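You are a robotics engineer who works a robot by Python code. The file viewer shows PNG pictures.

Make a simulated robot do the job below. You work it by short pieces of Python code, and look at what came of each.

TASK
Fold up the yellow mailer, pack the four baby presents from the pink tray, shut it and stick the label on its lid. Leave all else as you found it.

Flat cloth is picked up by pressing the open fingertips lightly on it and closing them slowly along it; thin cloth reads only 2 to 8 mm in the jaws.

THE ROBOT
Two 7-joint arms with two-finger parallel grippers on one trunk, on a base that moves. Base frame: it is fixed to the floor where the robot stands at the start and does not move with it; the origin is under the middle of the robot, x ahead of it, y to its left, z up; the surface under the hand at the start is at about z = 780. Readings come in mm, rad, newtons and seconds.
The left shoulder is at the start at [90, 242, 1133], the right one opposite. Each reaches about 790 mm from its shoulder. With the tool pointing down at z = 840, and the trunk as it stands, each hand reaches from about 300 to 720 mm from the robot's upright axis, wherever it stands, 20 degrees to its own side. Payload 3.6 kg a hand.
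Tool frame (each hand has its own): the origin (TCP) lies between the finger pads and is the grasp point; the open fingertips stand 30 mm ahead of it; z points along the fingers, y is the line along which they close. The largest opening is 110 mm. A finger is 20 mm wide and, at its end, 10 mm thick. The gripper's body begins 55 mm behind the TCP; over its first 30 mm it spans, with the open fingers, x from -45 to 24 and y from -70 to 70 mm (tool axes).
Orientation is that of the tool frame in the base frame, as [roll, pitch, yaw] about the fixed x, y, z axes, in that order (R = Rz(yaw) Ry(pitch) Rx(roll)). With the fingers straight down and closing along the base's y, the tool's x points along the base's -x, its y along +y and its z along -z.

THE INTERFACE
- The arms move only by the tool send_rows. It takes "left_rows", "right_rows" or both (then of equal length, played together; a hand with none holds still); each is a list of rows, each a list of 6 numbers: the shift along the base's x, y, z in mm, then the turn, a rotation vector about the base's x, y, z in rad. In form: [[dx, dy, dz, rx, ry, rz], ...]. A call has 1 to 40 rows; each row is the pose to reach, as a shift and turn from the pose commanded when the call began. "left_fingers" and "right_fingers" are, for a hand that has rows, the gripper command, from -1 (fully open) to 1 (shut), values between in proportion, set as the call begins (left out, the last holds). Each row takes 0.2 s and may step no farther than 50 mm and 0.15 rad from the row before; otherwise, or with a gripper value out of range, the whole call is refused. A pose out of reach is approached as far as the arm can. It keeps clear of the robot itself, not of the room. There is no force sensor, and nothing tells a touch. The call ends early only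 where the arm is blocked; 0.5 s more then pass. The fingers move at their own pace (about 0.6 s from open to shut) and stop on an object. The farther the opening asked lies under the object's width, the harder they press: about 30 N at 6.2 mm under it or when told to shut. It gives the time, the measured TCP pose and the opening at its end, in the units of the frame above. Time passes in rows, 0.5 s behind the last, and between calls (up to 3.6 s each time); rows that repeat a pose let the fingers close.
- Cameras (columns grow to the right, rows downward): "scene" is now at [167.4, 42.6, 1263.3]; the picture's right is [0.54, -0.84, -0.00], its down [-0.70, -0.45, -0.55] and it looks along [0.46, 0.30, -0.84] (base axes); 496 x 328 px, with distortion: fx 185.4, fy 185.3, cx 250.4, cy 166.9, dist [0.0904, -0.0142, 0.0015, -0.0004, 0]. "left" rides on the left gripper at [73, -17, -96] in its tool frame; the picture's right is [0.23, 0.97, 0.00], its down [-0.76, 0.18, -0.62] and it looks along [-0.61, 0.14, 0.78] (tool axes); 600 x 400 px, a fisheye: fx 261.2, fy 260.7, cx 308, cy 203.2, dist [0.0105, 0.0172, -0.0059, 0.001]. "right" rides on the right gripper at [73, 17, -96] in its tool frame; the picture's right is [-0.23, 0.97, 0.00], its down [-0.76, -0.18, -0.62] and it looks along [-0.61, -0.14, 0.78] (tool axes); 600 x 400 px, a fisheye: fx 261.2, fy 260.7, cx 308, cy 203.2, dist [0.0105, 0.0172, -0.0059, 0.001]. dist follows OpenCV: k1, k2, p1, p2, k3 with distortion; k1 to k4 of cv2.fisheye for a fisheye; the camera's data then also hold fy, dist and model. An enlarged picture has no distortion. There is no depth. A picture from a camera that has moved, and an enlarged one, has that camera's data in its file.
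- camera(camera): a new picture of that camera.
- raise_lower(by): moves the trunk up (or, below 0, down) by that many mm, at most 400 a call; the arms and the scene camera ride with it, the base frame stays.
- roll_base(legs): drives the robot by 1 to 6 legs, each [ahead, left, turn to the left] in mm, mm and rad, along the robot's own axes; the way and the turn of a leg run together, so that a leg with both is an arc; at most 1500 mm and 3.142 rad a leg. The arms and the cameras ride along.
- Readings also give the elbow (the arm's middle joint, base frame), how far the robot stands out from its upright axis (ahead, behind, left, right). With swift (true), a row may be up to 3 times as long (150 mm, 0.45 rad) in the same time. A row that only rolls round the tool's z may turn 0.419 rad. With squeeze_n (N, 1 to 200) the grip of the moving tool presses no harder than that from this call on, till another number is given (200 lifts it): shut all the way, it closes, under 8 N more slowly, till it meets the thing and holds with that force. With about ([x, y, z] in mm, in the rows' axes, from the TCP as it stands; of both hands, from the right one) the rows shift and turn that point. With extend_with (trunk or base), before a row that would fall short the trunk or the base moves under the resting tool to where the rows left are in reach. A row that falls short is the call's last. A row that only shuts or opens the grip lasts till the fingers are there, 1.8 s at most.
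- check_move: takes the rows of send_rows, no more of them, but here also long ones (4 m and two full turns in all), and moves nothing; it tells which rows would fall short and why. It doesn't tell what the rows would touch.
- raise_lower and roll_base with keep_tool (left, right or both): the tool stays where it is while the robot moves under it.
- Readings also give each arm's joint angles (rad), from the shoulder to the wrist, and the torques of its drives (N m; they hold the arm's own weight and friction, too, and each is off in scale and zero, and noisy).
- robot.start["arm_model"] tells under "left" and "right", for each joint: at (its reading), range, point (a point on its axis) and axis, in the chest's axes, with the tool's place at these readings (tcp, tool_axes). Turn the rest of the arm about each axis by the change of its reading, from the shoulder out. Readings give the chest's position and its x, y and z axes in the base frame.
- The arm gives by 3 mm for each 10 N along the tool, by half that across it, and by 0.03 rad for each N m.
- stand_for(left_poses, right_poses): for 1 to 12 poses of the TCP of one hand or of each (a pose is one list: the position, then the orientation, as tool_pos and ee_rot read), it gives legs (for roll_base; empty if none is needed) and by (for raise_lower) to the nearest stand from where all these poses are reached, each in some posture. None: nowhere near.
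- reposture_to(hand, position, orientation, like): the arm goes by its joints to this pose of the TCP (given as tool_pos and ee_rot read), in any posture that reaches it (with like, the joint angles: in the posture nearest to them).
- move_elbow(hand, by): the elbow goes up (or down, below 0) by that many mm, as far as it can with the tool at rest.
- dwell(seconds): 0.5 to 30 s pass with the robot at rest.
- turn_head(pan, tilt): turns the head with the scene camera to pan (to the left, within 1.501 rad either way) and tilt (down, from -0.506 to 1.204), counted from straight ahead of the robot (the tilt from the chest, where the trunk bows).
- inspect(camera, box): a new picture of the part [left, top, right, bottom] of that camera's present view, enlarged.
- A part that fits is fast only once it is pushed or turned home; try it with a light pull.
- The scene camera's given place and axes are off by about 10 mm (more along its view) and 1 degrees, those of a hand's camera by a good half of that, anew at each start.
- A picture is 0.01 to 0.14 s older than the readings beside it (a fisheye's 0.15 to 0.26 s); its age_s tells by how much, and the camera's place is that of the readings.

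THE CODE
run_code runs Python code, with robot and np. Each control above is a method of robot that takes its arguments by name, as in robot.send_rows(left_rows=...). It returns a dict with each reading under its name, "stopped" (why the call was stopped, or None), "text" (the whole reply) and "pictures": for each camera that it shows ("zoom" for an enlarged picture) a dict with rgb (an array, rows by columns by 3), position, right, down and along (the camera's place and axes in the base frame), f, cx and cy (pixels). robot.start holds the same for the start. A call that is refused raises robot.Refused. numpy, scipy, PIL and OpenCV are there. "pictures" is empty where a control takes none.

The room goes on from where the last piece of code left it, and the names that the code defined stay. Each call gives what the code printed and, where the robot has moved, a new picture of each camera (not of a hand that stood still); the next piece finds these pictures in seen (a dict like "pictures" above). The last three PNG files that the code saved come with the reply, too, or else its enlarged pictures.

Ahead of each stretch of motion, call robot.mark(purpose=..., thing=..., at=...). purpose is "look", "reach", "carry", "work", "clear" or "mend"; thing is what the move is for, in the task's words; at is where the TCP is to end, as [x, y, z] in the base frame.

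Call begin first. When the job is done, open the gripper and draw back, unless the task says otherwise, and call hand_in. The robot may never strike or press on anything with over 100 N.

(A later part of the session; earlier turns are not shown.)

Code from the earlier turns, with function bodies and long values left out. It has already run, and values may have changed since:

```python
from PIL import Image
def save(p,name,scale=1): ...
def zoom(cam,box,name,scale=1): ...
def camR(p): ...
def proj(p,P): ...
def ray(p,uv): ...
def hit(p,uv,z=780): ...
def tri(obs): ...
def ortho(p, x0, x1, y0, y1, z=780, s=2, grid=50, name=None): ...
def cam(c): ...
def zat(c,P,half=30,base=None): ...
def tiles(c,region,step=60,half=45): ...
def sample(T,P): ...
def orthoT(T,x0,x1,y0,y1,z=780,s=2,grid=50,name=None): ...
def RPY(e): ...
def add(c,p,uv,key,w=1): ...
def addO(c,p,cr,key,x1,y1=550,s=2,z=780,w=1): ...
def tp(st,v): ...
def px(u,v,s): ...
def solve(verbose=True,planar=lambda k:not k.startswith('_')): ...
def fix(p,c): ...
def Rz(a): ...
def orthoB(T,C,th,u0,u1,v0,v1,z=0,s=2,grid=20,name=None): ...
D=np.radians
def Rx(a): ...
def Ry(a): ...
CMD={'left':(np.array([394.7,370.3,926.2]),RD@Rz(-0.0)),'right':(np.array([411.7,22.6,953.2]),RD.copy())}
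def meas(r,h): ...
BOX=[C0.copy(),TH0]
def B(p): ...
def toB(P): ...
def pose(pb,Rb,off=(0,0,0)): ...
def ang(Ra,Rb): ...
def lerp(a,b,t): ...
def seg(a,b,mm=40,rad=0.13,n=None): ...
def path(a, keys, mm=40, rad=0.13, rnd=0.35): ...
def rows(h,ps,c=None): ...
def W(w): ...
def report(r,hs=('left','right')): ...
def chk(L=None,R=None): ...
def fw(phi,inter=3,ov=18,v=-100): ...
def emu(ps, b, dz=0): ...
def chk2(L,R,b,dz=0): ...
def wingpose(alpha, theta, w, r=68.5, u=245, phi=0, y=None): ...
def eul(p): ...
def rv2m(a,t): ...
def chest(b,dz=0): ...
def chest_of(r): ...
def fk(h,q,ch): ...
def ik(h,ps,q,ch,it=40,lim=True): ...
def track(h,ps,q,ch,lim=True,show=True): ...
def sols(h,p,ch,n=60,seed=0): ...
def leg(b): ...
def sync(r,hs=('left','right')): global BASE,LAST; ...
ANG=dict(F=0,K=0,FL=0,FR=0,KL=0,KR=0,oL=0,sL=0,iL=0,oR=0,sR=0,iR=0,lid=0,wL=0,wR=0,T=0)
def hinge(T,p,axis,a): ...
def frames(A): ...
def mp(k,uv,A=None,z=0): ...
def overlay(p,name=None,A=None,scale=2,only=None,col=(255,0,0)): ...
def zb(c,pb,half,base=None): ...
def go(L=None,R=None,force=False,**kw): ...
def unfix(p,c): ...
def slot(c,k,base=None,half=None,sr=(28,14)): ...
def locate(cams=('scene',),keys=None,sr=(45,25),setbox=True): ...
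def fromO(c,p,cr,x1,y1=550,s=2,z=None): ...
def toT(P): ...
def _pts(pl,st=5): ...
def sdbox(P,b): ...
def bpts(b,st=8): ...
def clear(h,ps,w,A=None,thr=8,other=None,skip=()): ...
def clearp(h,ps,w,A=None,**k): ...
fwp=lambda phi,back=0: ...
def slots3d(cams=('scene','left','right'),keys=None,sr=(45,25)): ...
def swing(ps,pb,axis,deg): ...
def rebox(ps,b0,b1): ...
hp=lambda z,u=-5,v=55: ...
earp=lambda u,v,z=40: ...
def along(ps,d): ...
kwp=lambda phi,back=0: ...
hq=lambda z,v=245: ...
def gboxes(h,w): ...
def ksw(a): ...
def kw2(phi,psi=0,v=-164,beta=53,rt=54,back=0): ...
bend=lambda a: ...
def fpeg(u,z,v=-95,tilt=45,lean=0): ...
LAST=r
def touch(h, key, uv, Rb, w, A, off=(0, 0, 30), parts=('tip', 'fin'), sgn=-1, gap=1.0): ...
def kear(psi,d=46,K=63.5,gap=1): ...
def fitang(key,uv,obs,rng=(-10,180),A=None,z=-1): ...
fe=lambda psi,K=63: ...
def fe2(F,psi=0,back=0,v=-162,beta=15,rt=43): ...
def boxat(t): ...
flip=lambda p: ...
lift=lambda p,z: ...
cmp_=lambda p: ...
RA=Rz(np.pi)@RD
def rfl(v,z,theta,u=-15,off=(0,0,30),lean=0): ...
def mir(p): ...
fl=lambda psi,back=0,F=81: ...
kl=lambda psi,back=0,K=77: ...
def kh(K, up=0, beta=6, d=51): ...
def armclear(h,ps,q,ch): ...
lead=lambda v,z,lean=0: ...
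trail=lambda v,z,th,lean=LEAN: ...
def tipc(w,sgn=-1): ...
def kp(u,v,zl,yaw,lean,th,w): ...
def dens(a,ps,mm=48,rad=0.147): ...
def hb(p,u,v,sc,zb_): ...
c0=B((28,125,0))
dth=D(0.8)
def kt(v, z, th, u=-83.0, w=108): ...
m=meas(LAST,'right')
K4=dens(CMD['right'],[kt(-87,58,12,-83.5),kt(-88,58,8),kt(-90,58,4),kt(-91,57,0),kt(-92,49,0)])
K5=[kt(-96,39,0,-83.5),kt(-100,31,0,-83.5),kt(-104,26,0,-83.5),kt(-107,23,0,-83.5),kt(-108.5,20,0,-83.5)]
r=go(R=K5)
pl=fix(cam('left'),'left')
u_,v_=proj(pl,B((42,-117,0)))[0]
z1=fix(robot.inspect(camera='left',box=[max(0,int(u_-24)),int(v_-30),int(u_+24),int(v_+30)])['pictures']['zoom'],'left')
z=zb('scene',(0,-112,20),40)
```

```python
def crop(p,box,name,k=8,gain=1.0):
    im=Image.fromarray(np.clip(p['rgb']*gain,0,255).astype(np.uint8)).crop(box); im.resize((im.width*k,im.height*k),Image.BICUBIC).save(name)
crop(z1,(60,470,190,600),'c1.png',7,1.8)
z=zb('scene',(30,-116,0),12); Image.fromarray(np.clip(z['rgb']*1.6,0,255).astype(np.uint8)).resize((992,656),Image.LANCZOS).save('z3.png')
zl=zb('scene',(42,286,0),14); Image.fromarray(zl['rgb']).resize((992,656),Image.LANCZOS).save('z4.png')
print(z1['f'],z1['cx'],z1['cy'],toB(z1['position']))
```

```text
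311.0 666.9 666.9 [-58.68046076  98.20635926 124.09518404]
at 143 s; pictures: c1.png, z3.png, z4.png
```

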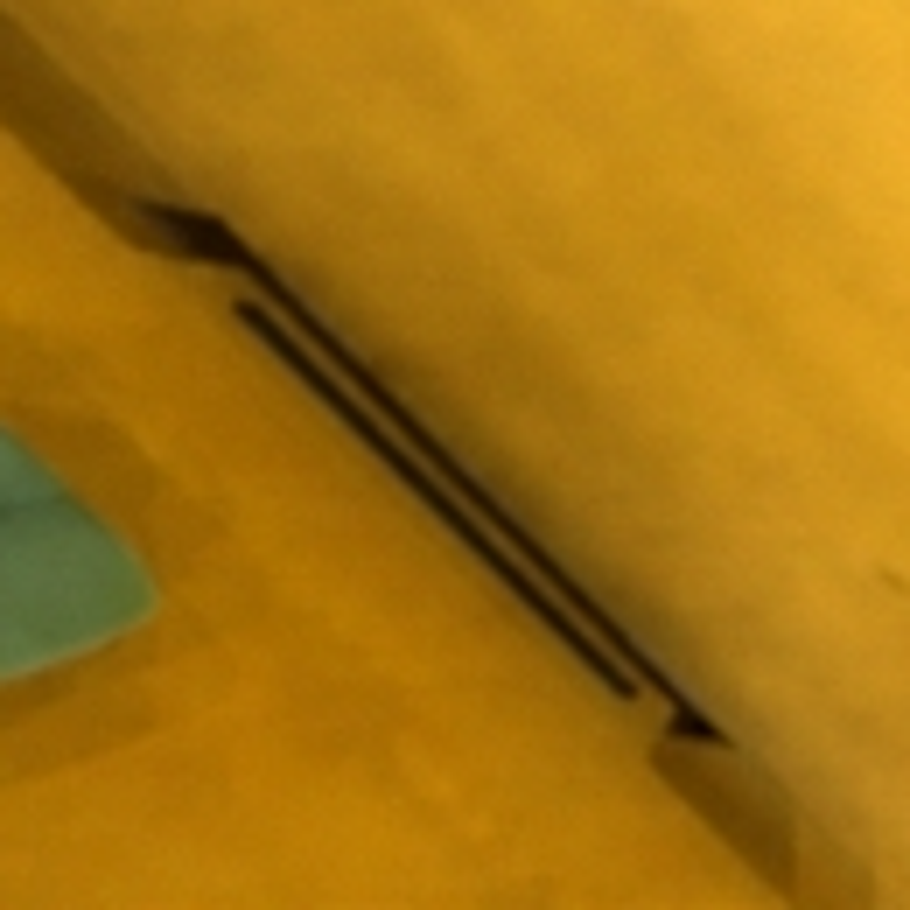

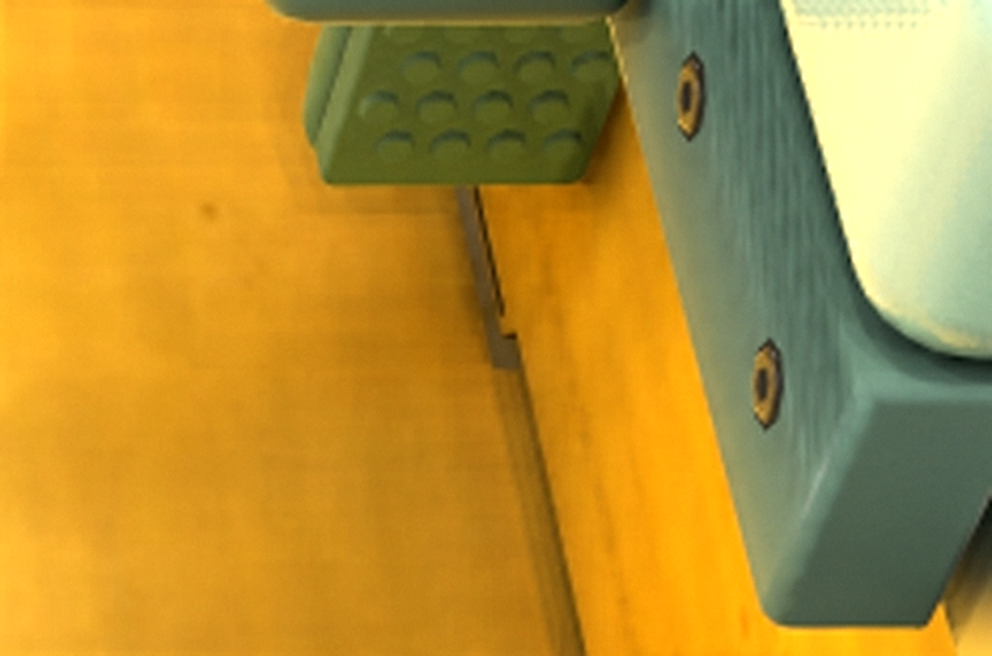

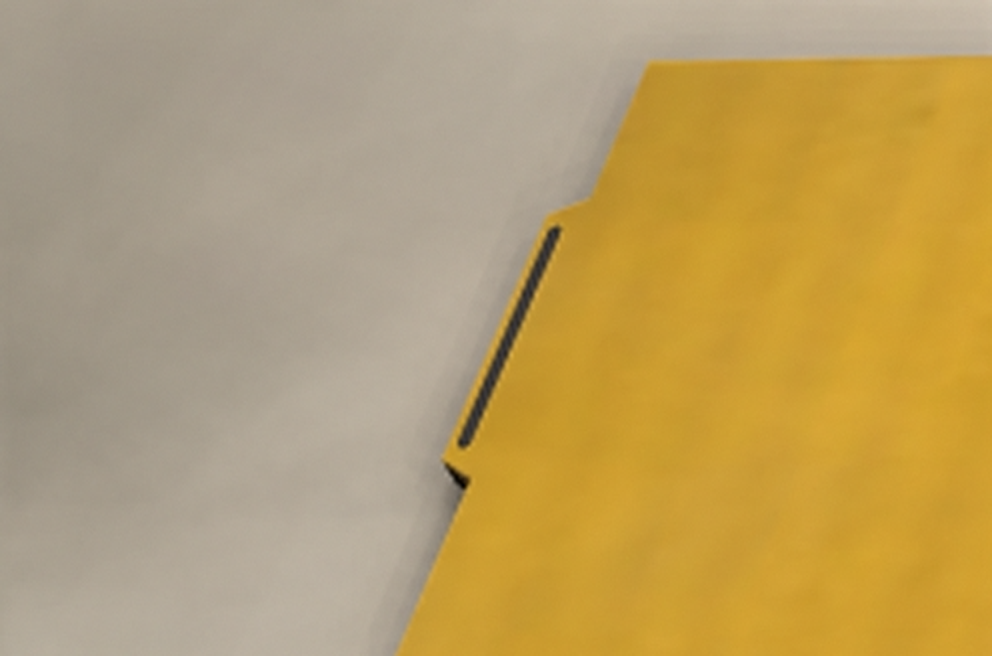

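```python
K6=[kt(-108.3,z_,0,-83.5) for z_ in (12,6,1,-3)]
robot.mark(purpose='work',thing='yellow mailer: press the right wall top down',at=K6[-1][0].round().tolist())
r=go(R=K6)
print(r['right_joint torques'], [k for k in r if k not in ('pictures','text')], r['text'][-200:])
def tabpic(name='c1.png'):
    global z1
    z1=fix(robot.inspect(camera='left',box=[max(0,int(u_-24)),int(v_-30),int(u_+24),int(v_+30)])['pictures']['zoom'],'left')
    crop(z1,(60,470,190,600),name,7,1.8)
tabpic()
z=zb('scene',(20,-116,30),25); Image.fromarray(np.clip(z['rgb']*1.3,0,255).astype(np.uint8)).resize((992,656),Image.LANCZOS).save('z3.png')
z=zb('right',(20,-120,80),110); Image.fromarray(z['rgb']).resize((900,900),Image.LANCZOS).save('z.png')
```

```text
right tcpB [ -29.8 -105.9   30.5] errB [2.  3.9 3.5] rot [-0.008 -0.014  0.017] w 108.1 q [ 2.17  0.65 -1.95  1.96 -1.92  1.54  2.45] elb [ 407. -252. 1079.]
[10.35, 1.28, 3.82, -1.29, 0.15, 1.28, 0.59] ['stopped', 'clock', 'left_tool_pos', 'left_ee_rot', 'left_width', 'left_joint angles', 'left_joint torques', 'left_elbow', 'right_tool_pos', 'right_ee_rot', 'right_width', 'right_joint angles', 'right_joint torques', 'right_elbow', "right joints allow a turn about the tool's z of", 'trunk travel left (down, up)', 'robot x, y, heading', 'stands out', 'chest position', 'chest axes', 'head pan, tilt'] nds out: [623.0, 303.0, 392.0, 478.0]
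chest position: [37.8, 74.1, 1025.4]
chest axes: [[0.9167, 0.2318, -0.3253], [-0.2454, 0.9694, -0.0006], [0.3152, 0.0804, 0.9456]]
head pan, tilt: [-0.051, 0.948]
at 144 s; pictures: scene, right, c1.png, z3.png, z.png
```

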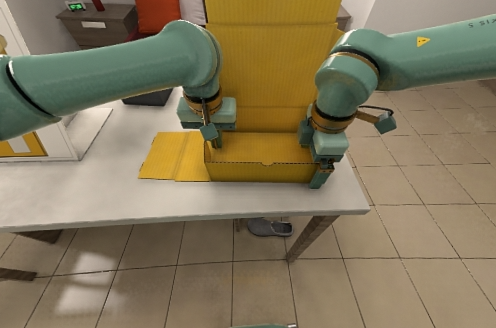

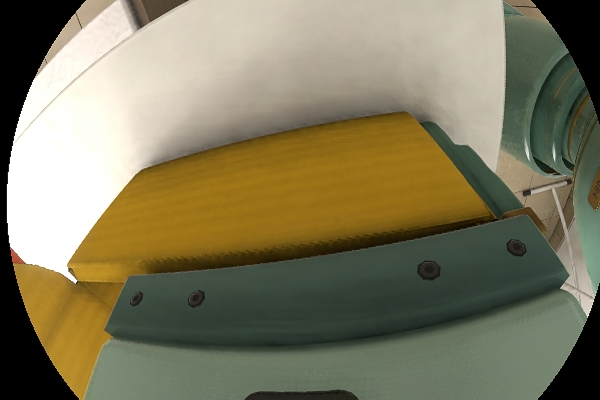

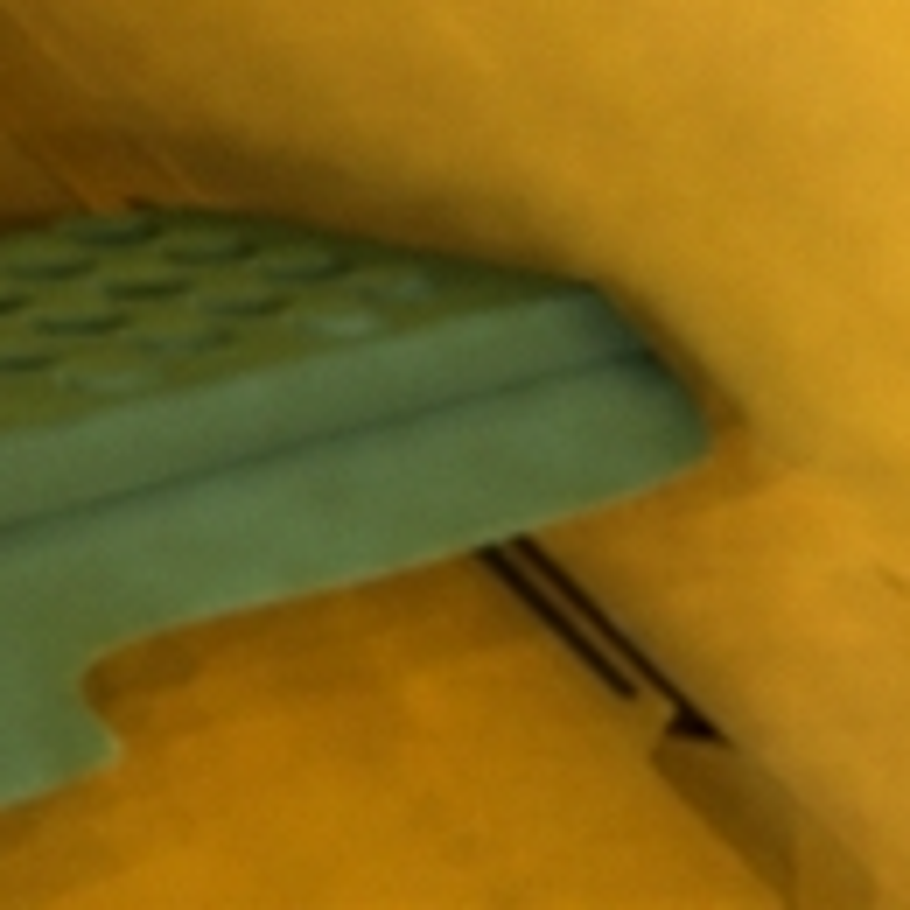

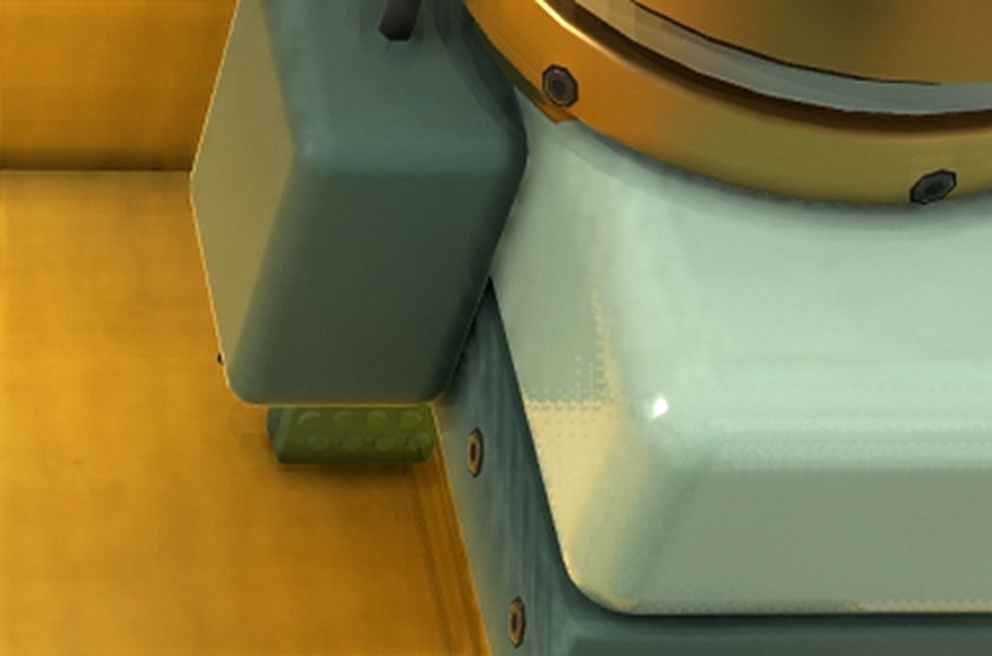

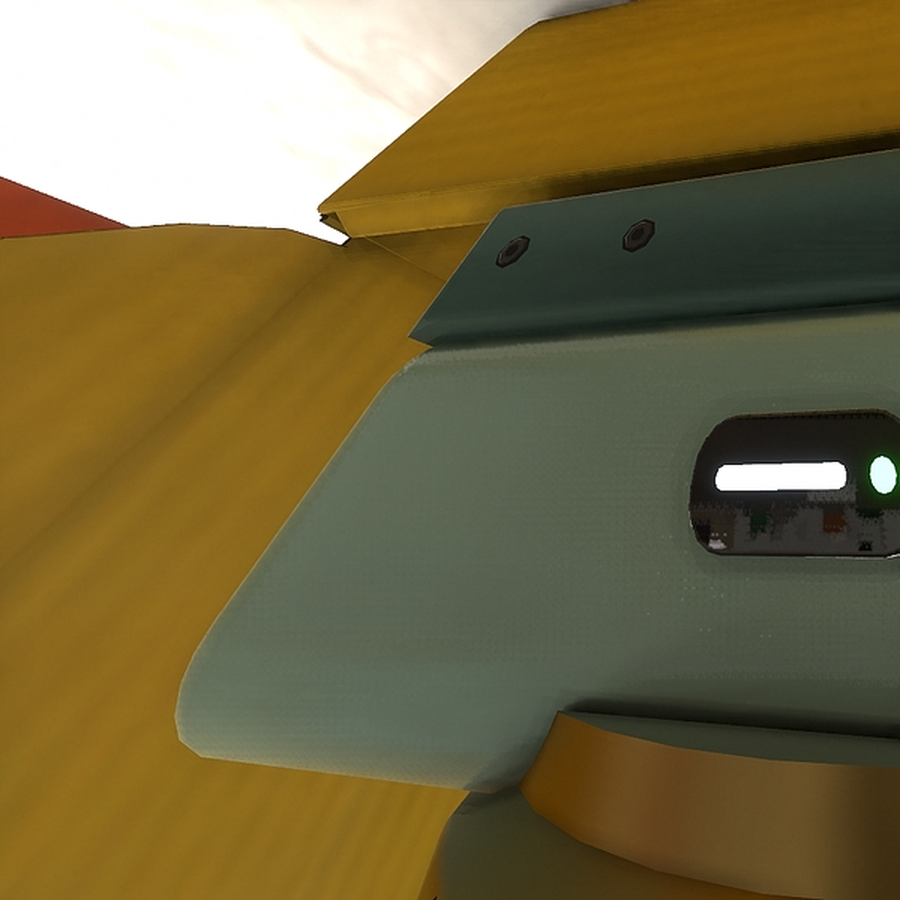

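```python
def kq(u,z,th,v=-108.2): return cmp_(pose([u,v,z],Rz(D(-90))@Rx(D(th))@RA))
K7=dens(CMD['right'],[kq(-35,36,-2),kq(-52,43,-7.5),kq(-69.5,48,-13)])
K8=[kq(-69.5,42,-13),kq(-70,37,-13),kq(-70.5,34,-13)]
clearp('right',K7,108,thr=5,skip=('iR','sR','oR','FR','KR'),other=(CMD['left'],2))
clearp('right',K8[:1],44,thr=5,other=(CMD['left'],2))
robot.mark(purpose='work',thing='yellow mailer: press the right wall top down',at=K8[-1][0].round().tolist())
r=go(R=K7); tabpic('c0.png')
r=go(R=[CMD['right']],rw=44)
r=go(R=K8)
print(r['right_joint torques'],r['text'][-120:])
tabpic()
z=zb('scene',(20,-116,30),25); Image.fromarray(np.clip(z['rgb']*1.3,0,255).astype(np.uint8)).resize((992,656),Image.LANCZOS).save('z3.png')
```

```text
0 [('floor', 'tip-', 1.8), ('table', 'tip-', 3.8)]
1 [('floor', 'tip-', 3.0), ('table', 'tip-', 4.9)]
2 [('floor', 'tip-', 2.9), ('table', 'tip-', 4.4)]
0 [('floor', 'tip-', 3.8), ('F', 'fin+', 2.0), ('FR', 'fin-', -0.7), ('oR', 'car-', -1.7), ('sR', 'car-', -2.9), ('iR', 'tip-', -4.0)]
right tcpB [ -68.5 -107.1   47.7] errB [3.3 2.6 0.7] rot [-0.004 -0.008  0.014] w 108.7 q [ 2.16  0.65 -1.93  1.94 -1.73  1.66  2.34] elb [ 407. -254. 1083.]
right tcpB [ -70.5 -107.5   48.9] errB [1.3 2.2 1.9] rot [ 0.    -0.003  0.012] w 45.0 q [ 2.16  0.65 -1.92  1.94 -1.72  1.66  2.34] elb [ 408. -251. 1083.]
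right tcpB [ -72.1 -107.3   38.9] errB [0.7 2.4 5.9] rot [-0.003 -0.015  0.012] w 44.7 q [ 2.14  0.65 -1.93  1.95 -1.74  1.63  2.36] elb [ 406. -252. 1076.]
[8.62, 2.1, 1.87, -1.12, -0.53, 0.67, 0.32] 
chest axes: [[0.919, 0.2325, -0.3184], [-0.2453, 0.9694, 0.0], [0.3086, 0.0781, 0.948]]
head pan, tilt: [-0.051, 0.948]
at 148 s; pictures: scene, right, left, c0.png, c1.png, z3.png
```

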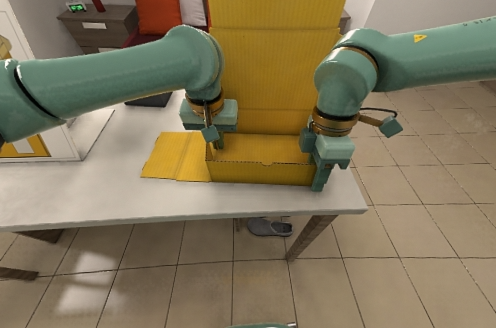

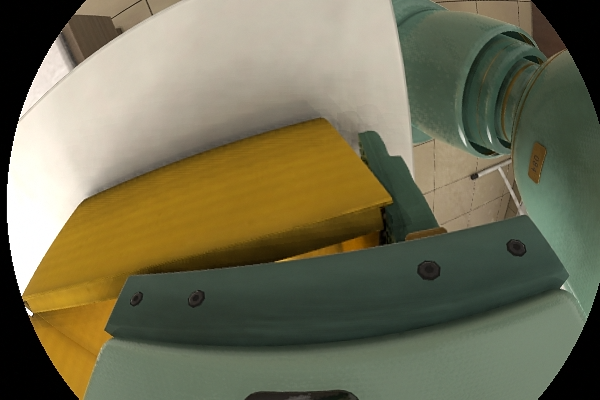

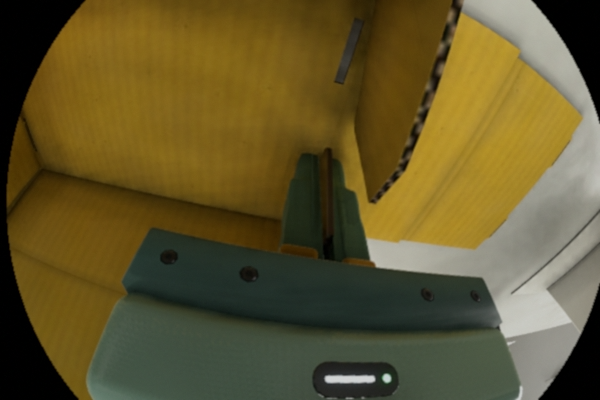

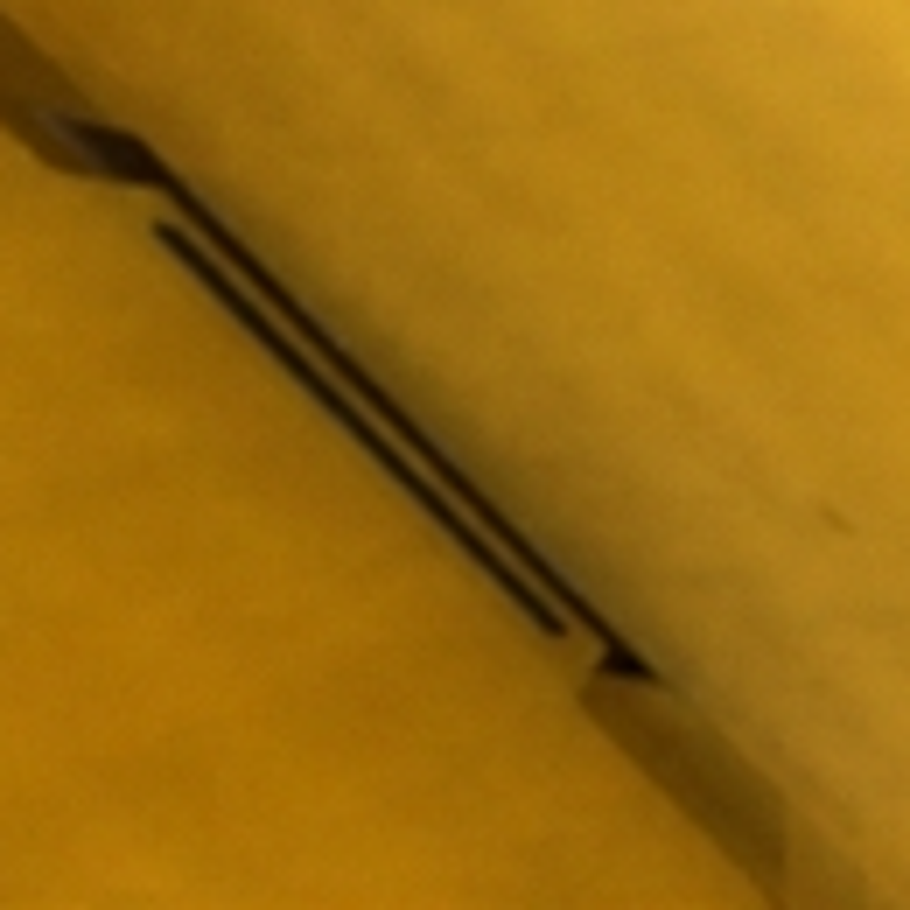

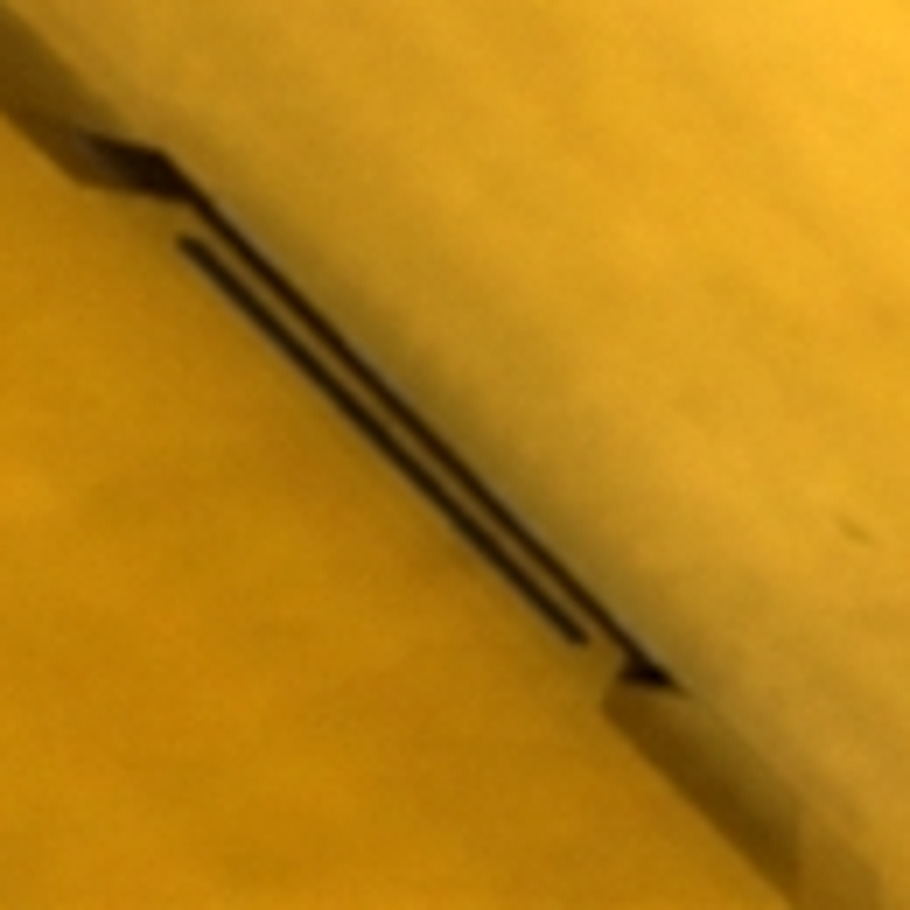

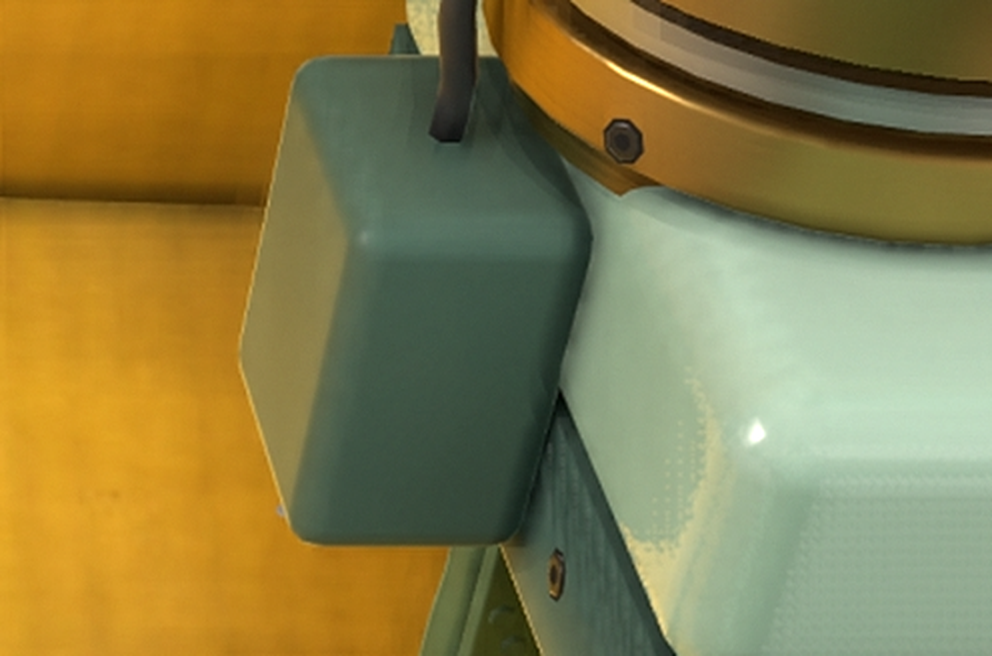

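```python
report(LAST)
overlay(fix(cam('scene'),'scene'),'s.png',scale=2.6)
z=zb('right',(-76,-120,76),45); overlay(z,'z.png',scale=1.4)
z=zb('right',(70,-120,76),60); print(z['rgb'].shape); overlay(z,'z2.png',scale=1.4)
for h_ in(0,4): print(proj(z1,B((42,-116,h_))))
```

```text
left tcpB [ 26.2 117.4  31.2] errB [ 1.1 -2.7  9.9] rot [-0.003 -0.001 -0.011] w 2.5 q [ 1.78  0.36 -1.49  1.58  2.   -1.91  1.71] elb [266. 467. 992.]
right tcpB [ -72.1 -107.3   38.9] errB [0.7 2.4 5.9] rot [-0.003 -0.015  0.012] w 44.7 q [ 2.14  0.65 -1.93  1.95 -1.74  1.63  2.36] elb [ 406. -252. 1076.]
(600, 600, 3)
[[147.18323005 546.85555628]]
[[135.47081995 550.87655776]]
at 148 s; pictures: s.png, z.png, z2.png
```

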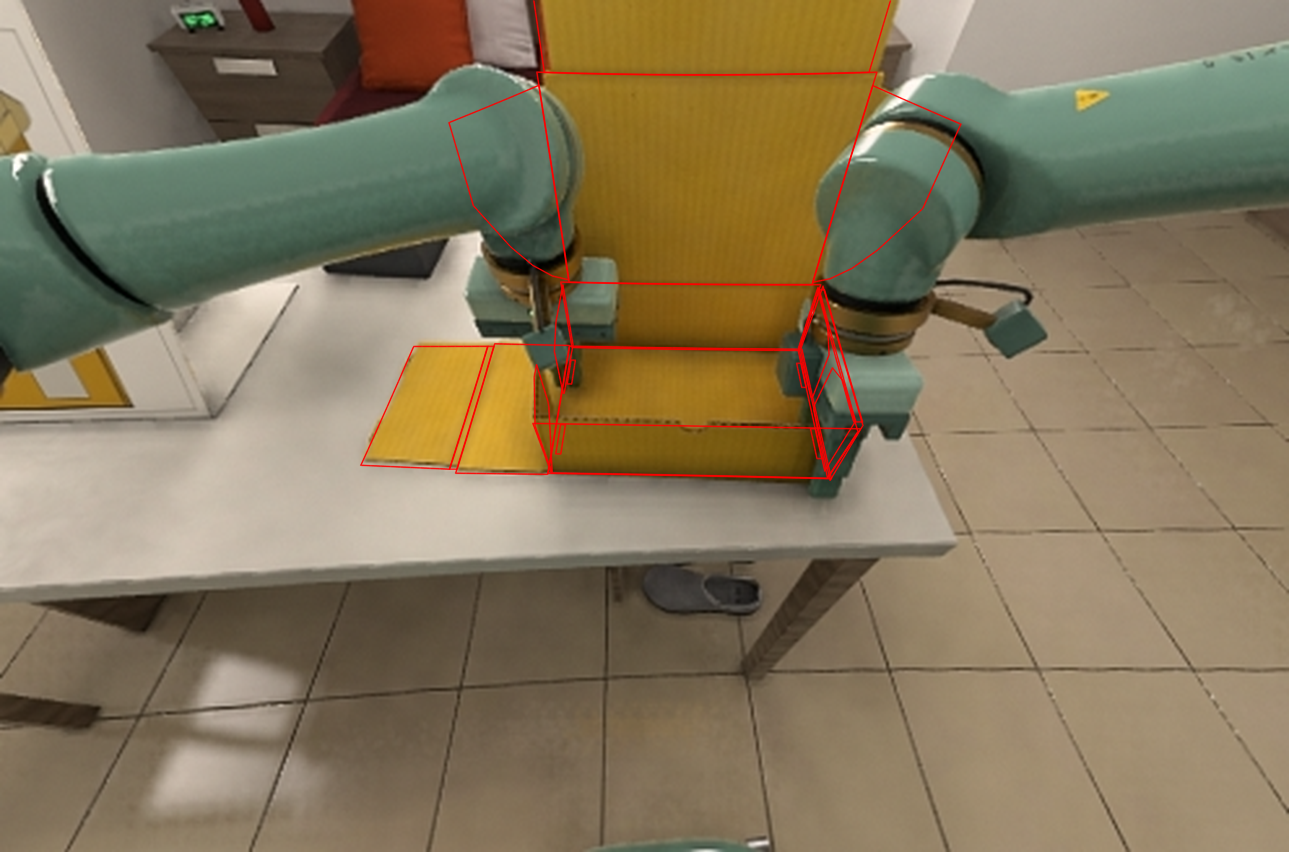

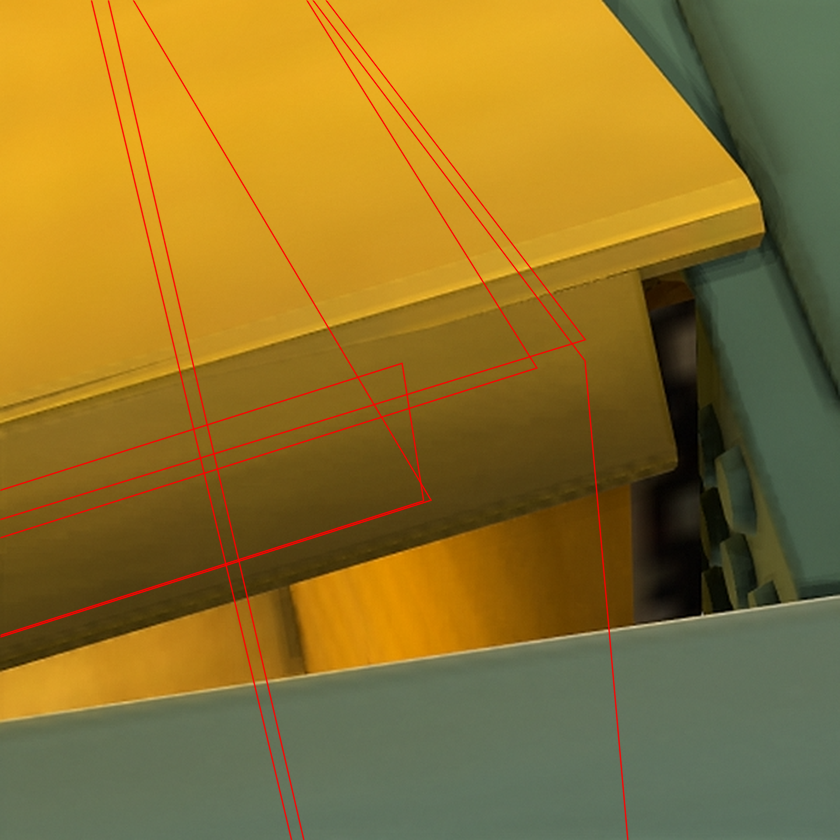

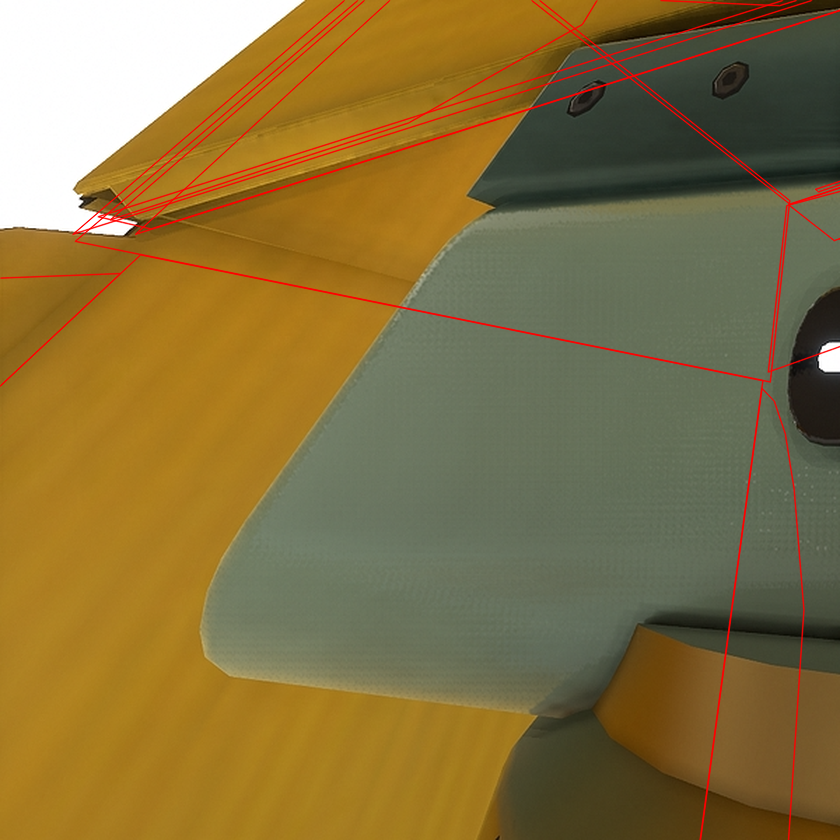

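```python
robot.mark(purpose='clear',thing='yellow mailer: right inner wall',at=kq(-72,50,-13,-100)[0].round().tolist())
r=go(R=[kq(-72,45,-13,-106),kq(-72,50,-13,-101)],rw=54); report(r,['left'])
tabpic()
overlay(fix(cam('scene'),'scene'),'s.png',scale=2.6)
z=zb('right',(-76,-120,76),45); overlay(z,'z.png',scale=1.4)
```

```text
right tcpB [ -72.2 -102.    50.1] errB [2.1 0.5 1.1] rot [-0.002 -0.005 -0.001] w 53.8 q [ 2.15  0.64 -1.91  1.95 -1.72  1.66  2.36] elb [ 407. -248. 1084.]
left tcpB [ 26.2 117.5  31.2] errB [ 1.1 -2.6  9.9] rot [-0.006  0.    -0.008] w 2.3 q [ 1.78  0.37 -1.49  1.58  2.   -1.91  1.72] elb [265. 466. 994.]
at 149 s; pictures: scene, right, c1.png, s.png, z.png
```

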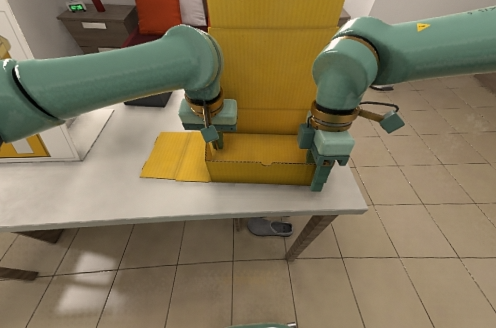

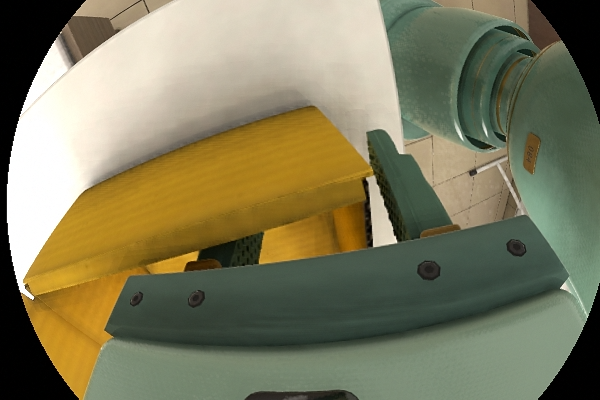

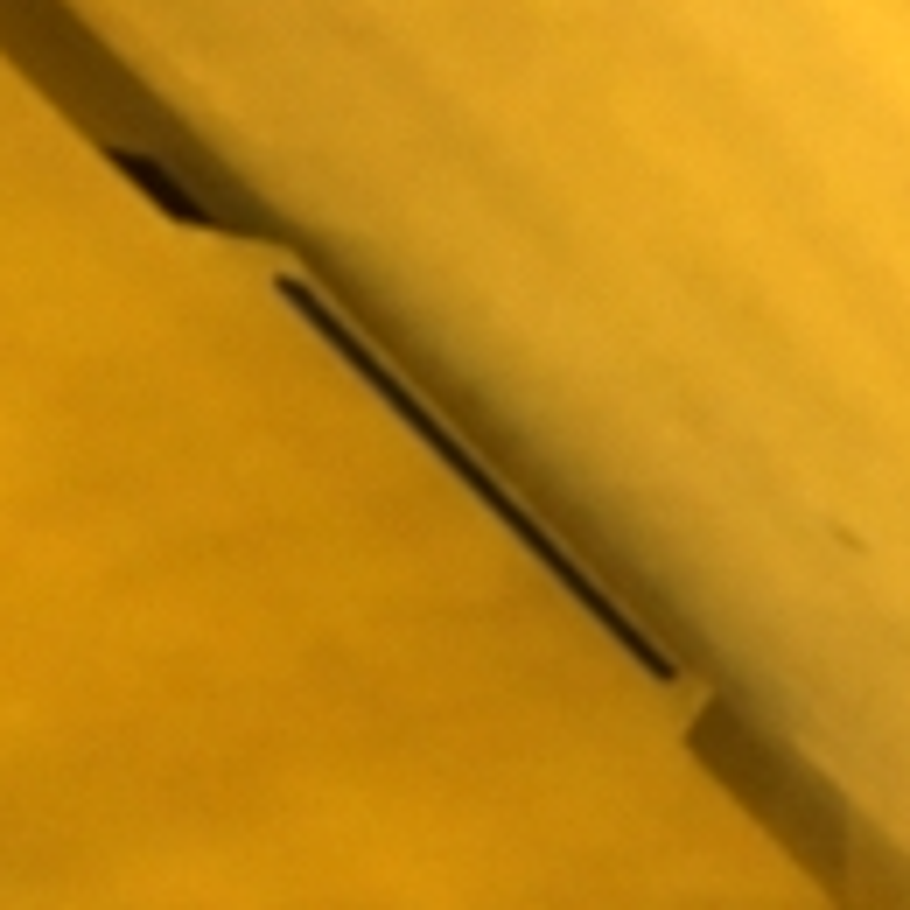

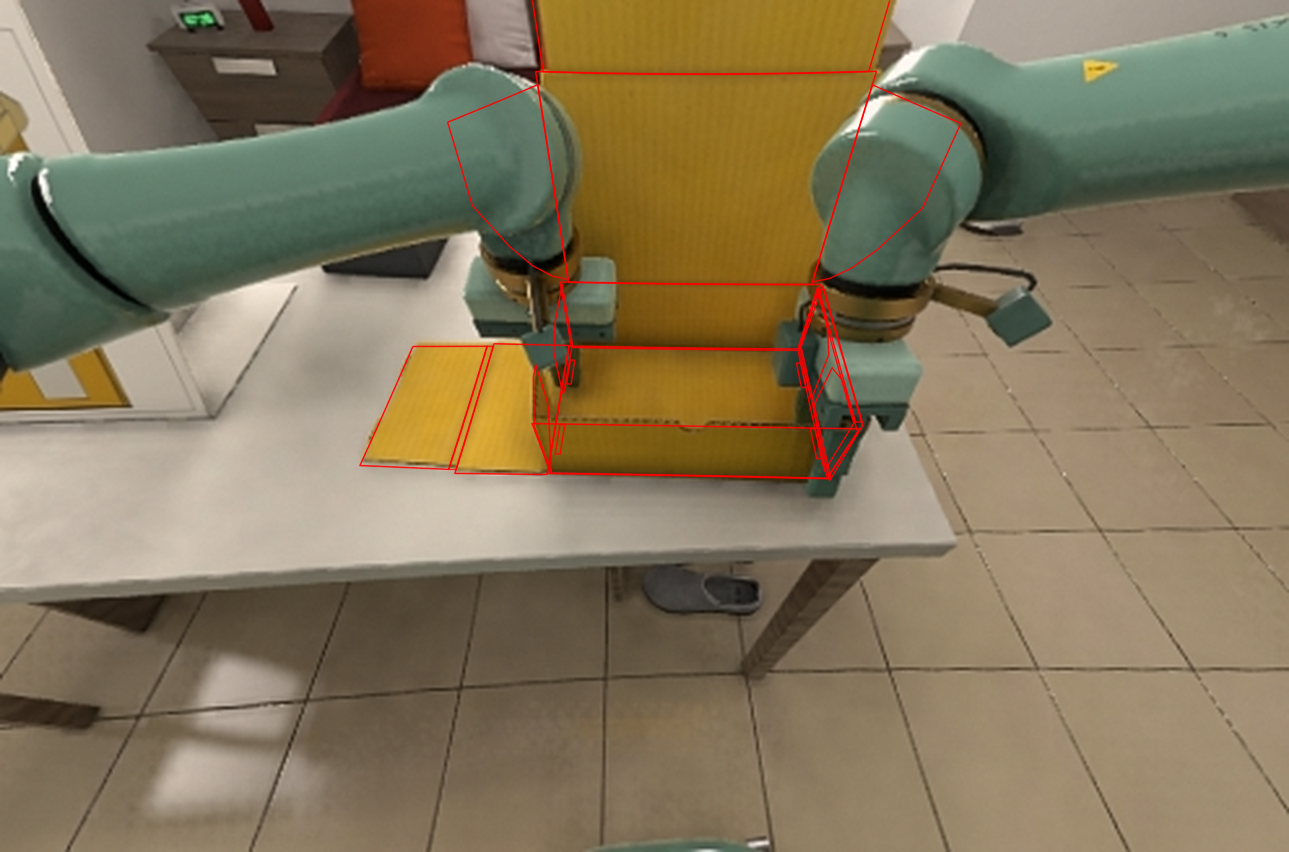

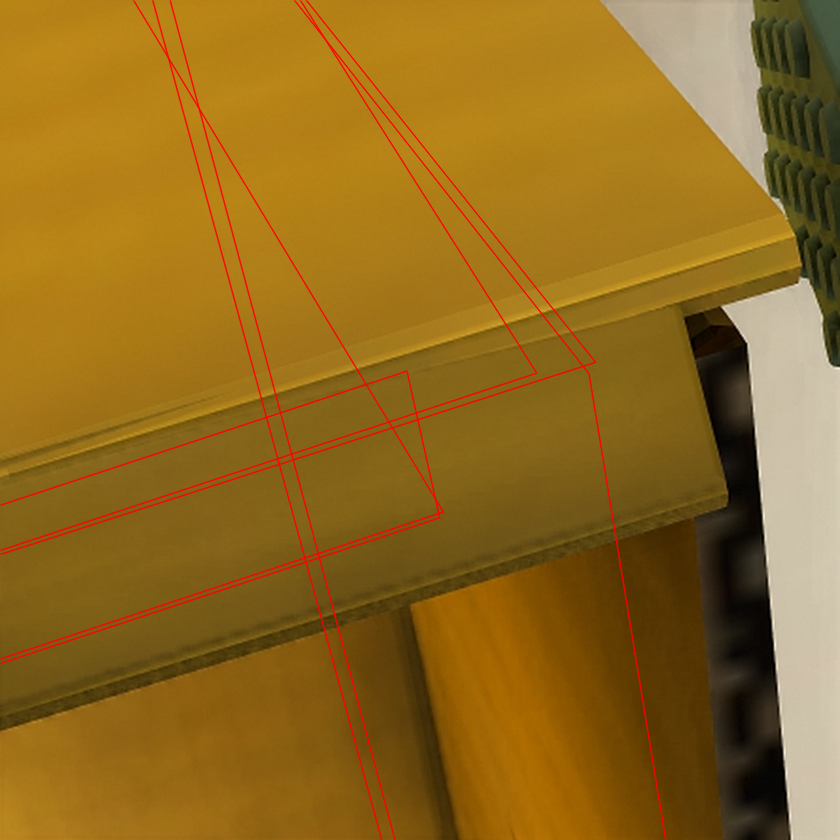

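```python
pr=fix(cam('right'),'right'); uu,vv=proj(pr,B((70,-120,79)))[0]; print(uu,vv,toB(pr['position']))
z=fix(robot.inspect(camera='right',box=[int(max(0,uu-20)),int(vv-20),int(uu+20),int(vv+20)])['pictures']['zoom'],'right')
q_=proj(z,B((70,-120,79)))[0]; print(q_,z['f'],z['cx'],z['cy'])
Image.fromarray(z['rgb']).resize((900,900),Image.LANCZOS).save('z.png')
x0,y0=int(q_[0]-50),int(q_[1]-50); crop(z,(x0,y0,x0+100,y0+100),'c.png',9,1.2); print(x0,y0)
```

```text
32.79815270945443 295.5449982292299 [ -65.63500514 -167.36481878  139.70255802]
[127.05814463  62.48312124] 347.4 744.8 -145.2
77 12
at 149 s; pictures: z.png, c.png
```

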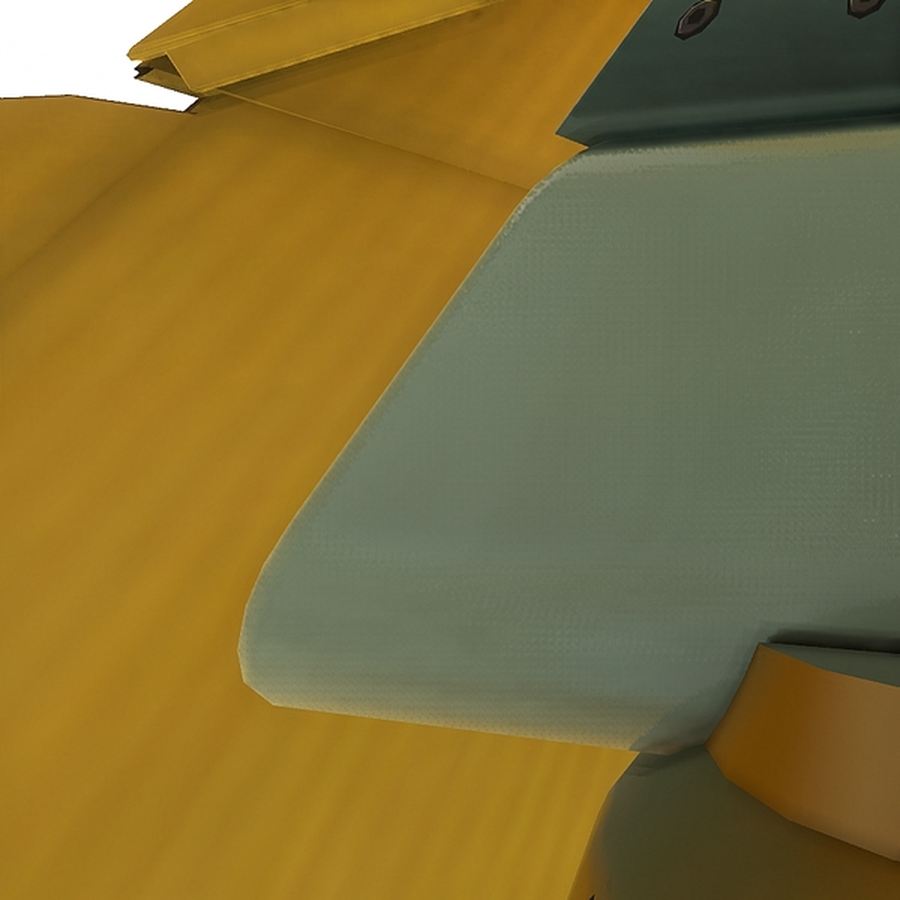

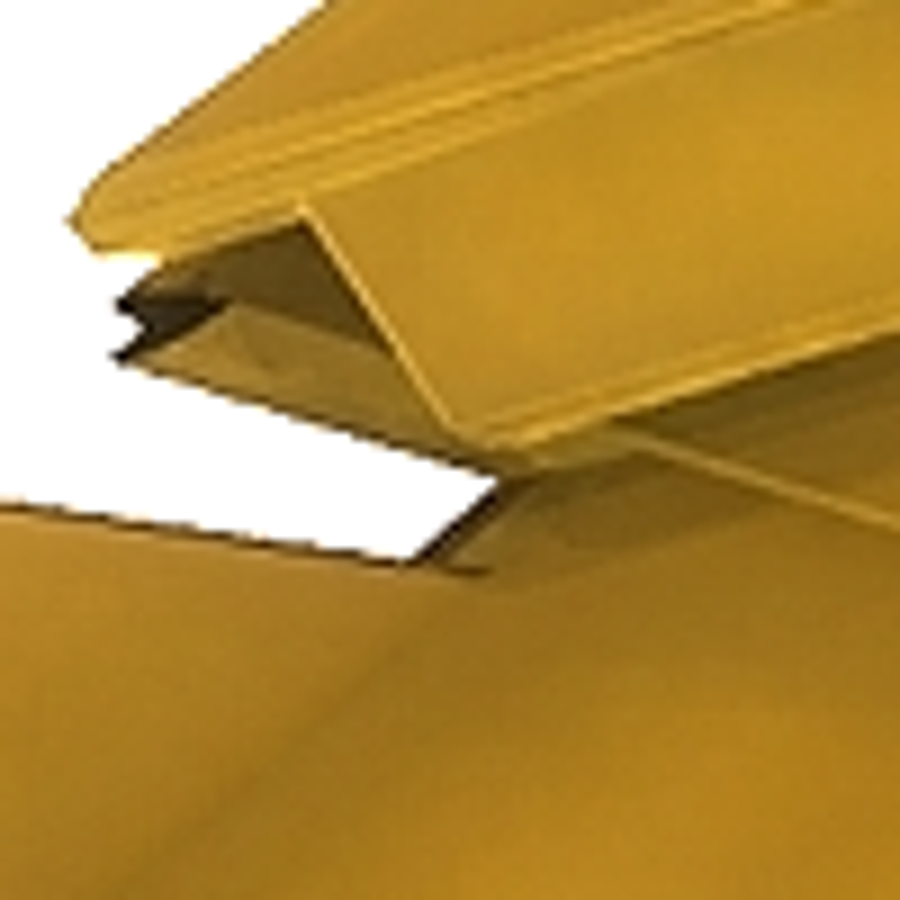

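```python
def hplane(p,uv,axis,val):
    o=toB(p['position']); d=ray(p,uv)[0]@Rz(BOX[1]); return o+d*(val-o[axis])/d[axis]
cp=lambda x,y:((x+.5)/9-.5+77,(y+.5)/9-.5+12)
for nm,(x,y),uu_ in(('strip s',(302,207),70),('strip i',(450,428),70),('strip i2',(505,450),70),('outer top',(72,220),74),('back top L',(115,357),79),('back top R',(500,482),79),('lid crease',(700,460),77)):
    print(nm,hplane(z,cp(x,y),0,uu_).round(1))
```

```text
strip s [  70.  -125.8   75.6]
strip i [  70.  -120.5   78.5]
strip i2 [  70.  -119.4   78.6]
outer top [  74.  -127.1   75.2]
back top L [  79. -123.   75.]
back top R [  79.  -115.8   75.1]
lid crease [  77.  -114.    74.5]
at 149 s; pictures: none, as the robot has not moved
```

```python
pr=fix(cam('right'),'right'); overlay(pr,'r.png',scale=1.5)
za=zb('right',(-85,-124,0),40); overlay(za,'za.png',scale=1.2)
zc_=zb('scene',(0,230,0),50); overlay(zc_,'zb.png',scale=2)
```

```text
at 149 s; pictures: r.png, za.png, zb.png
```

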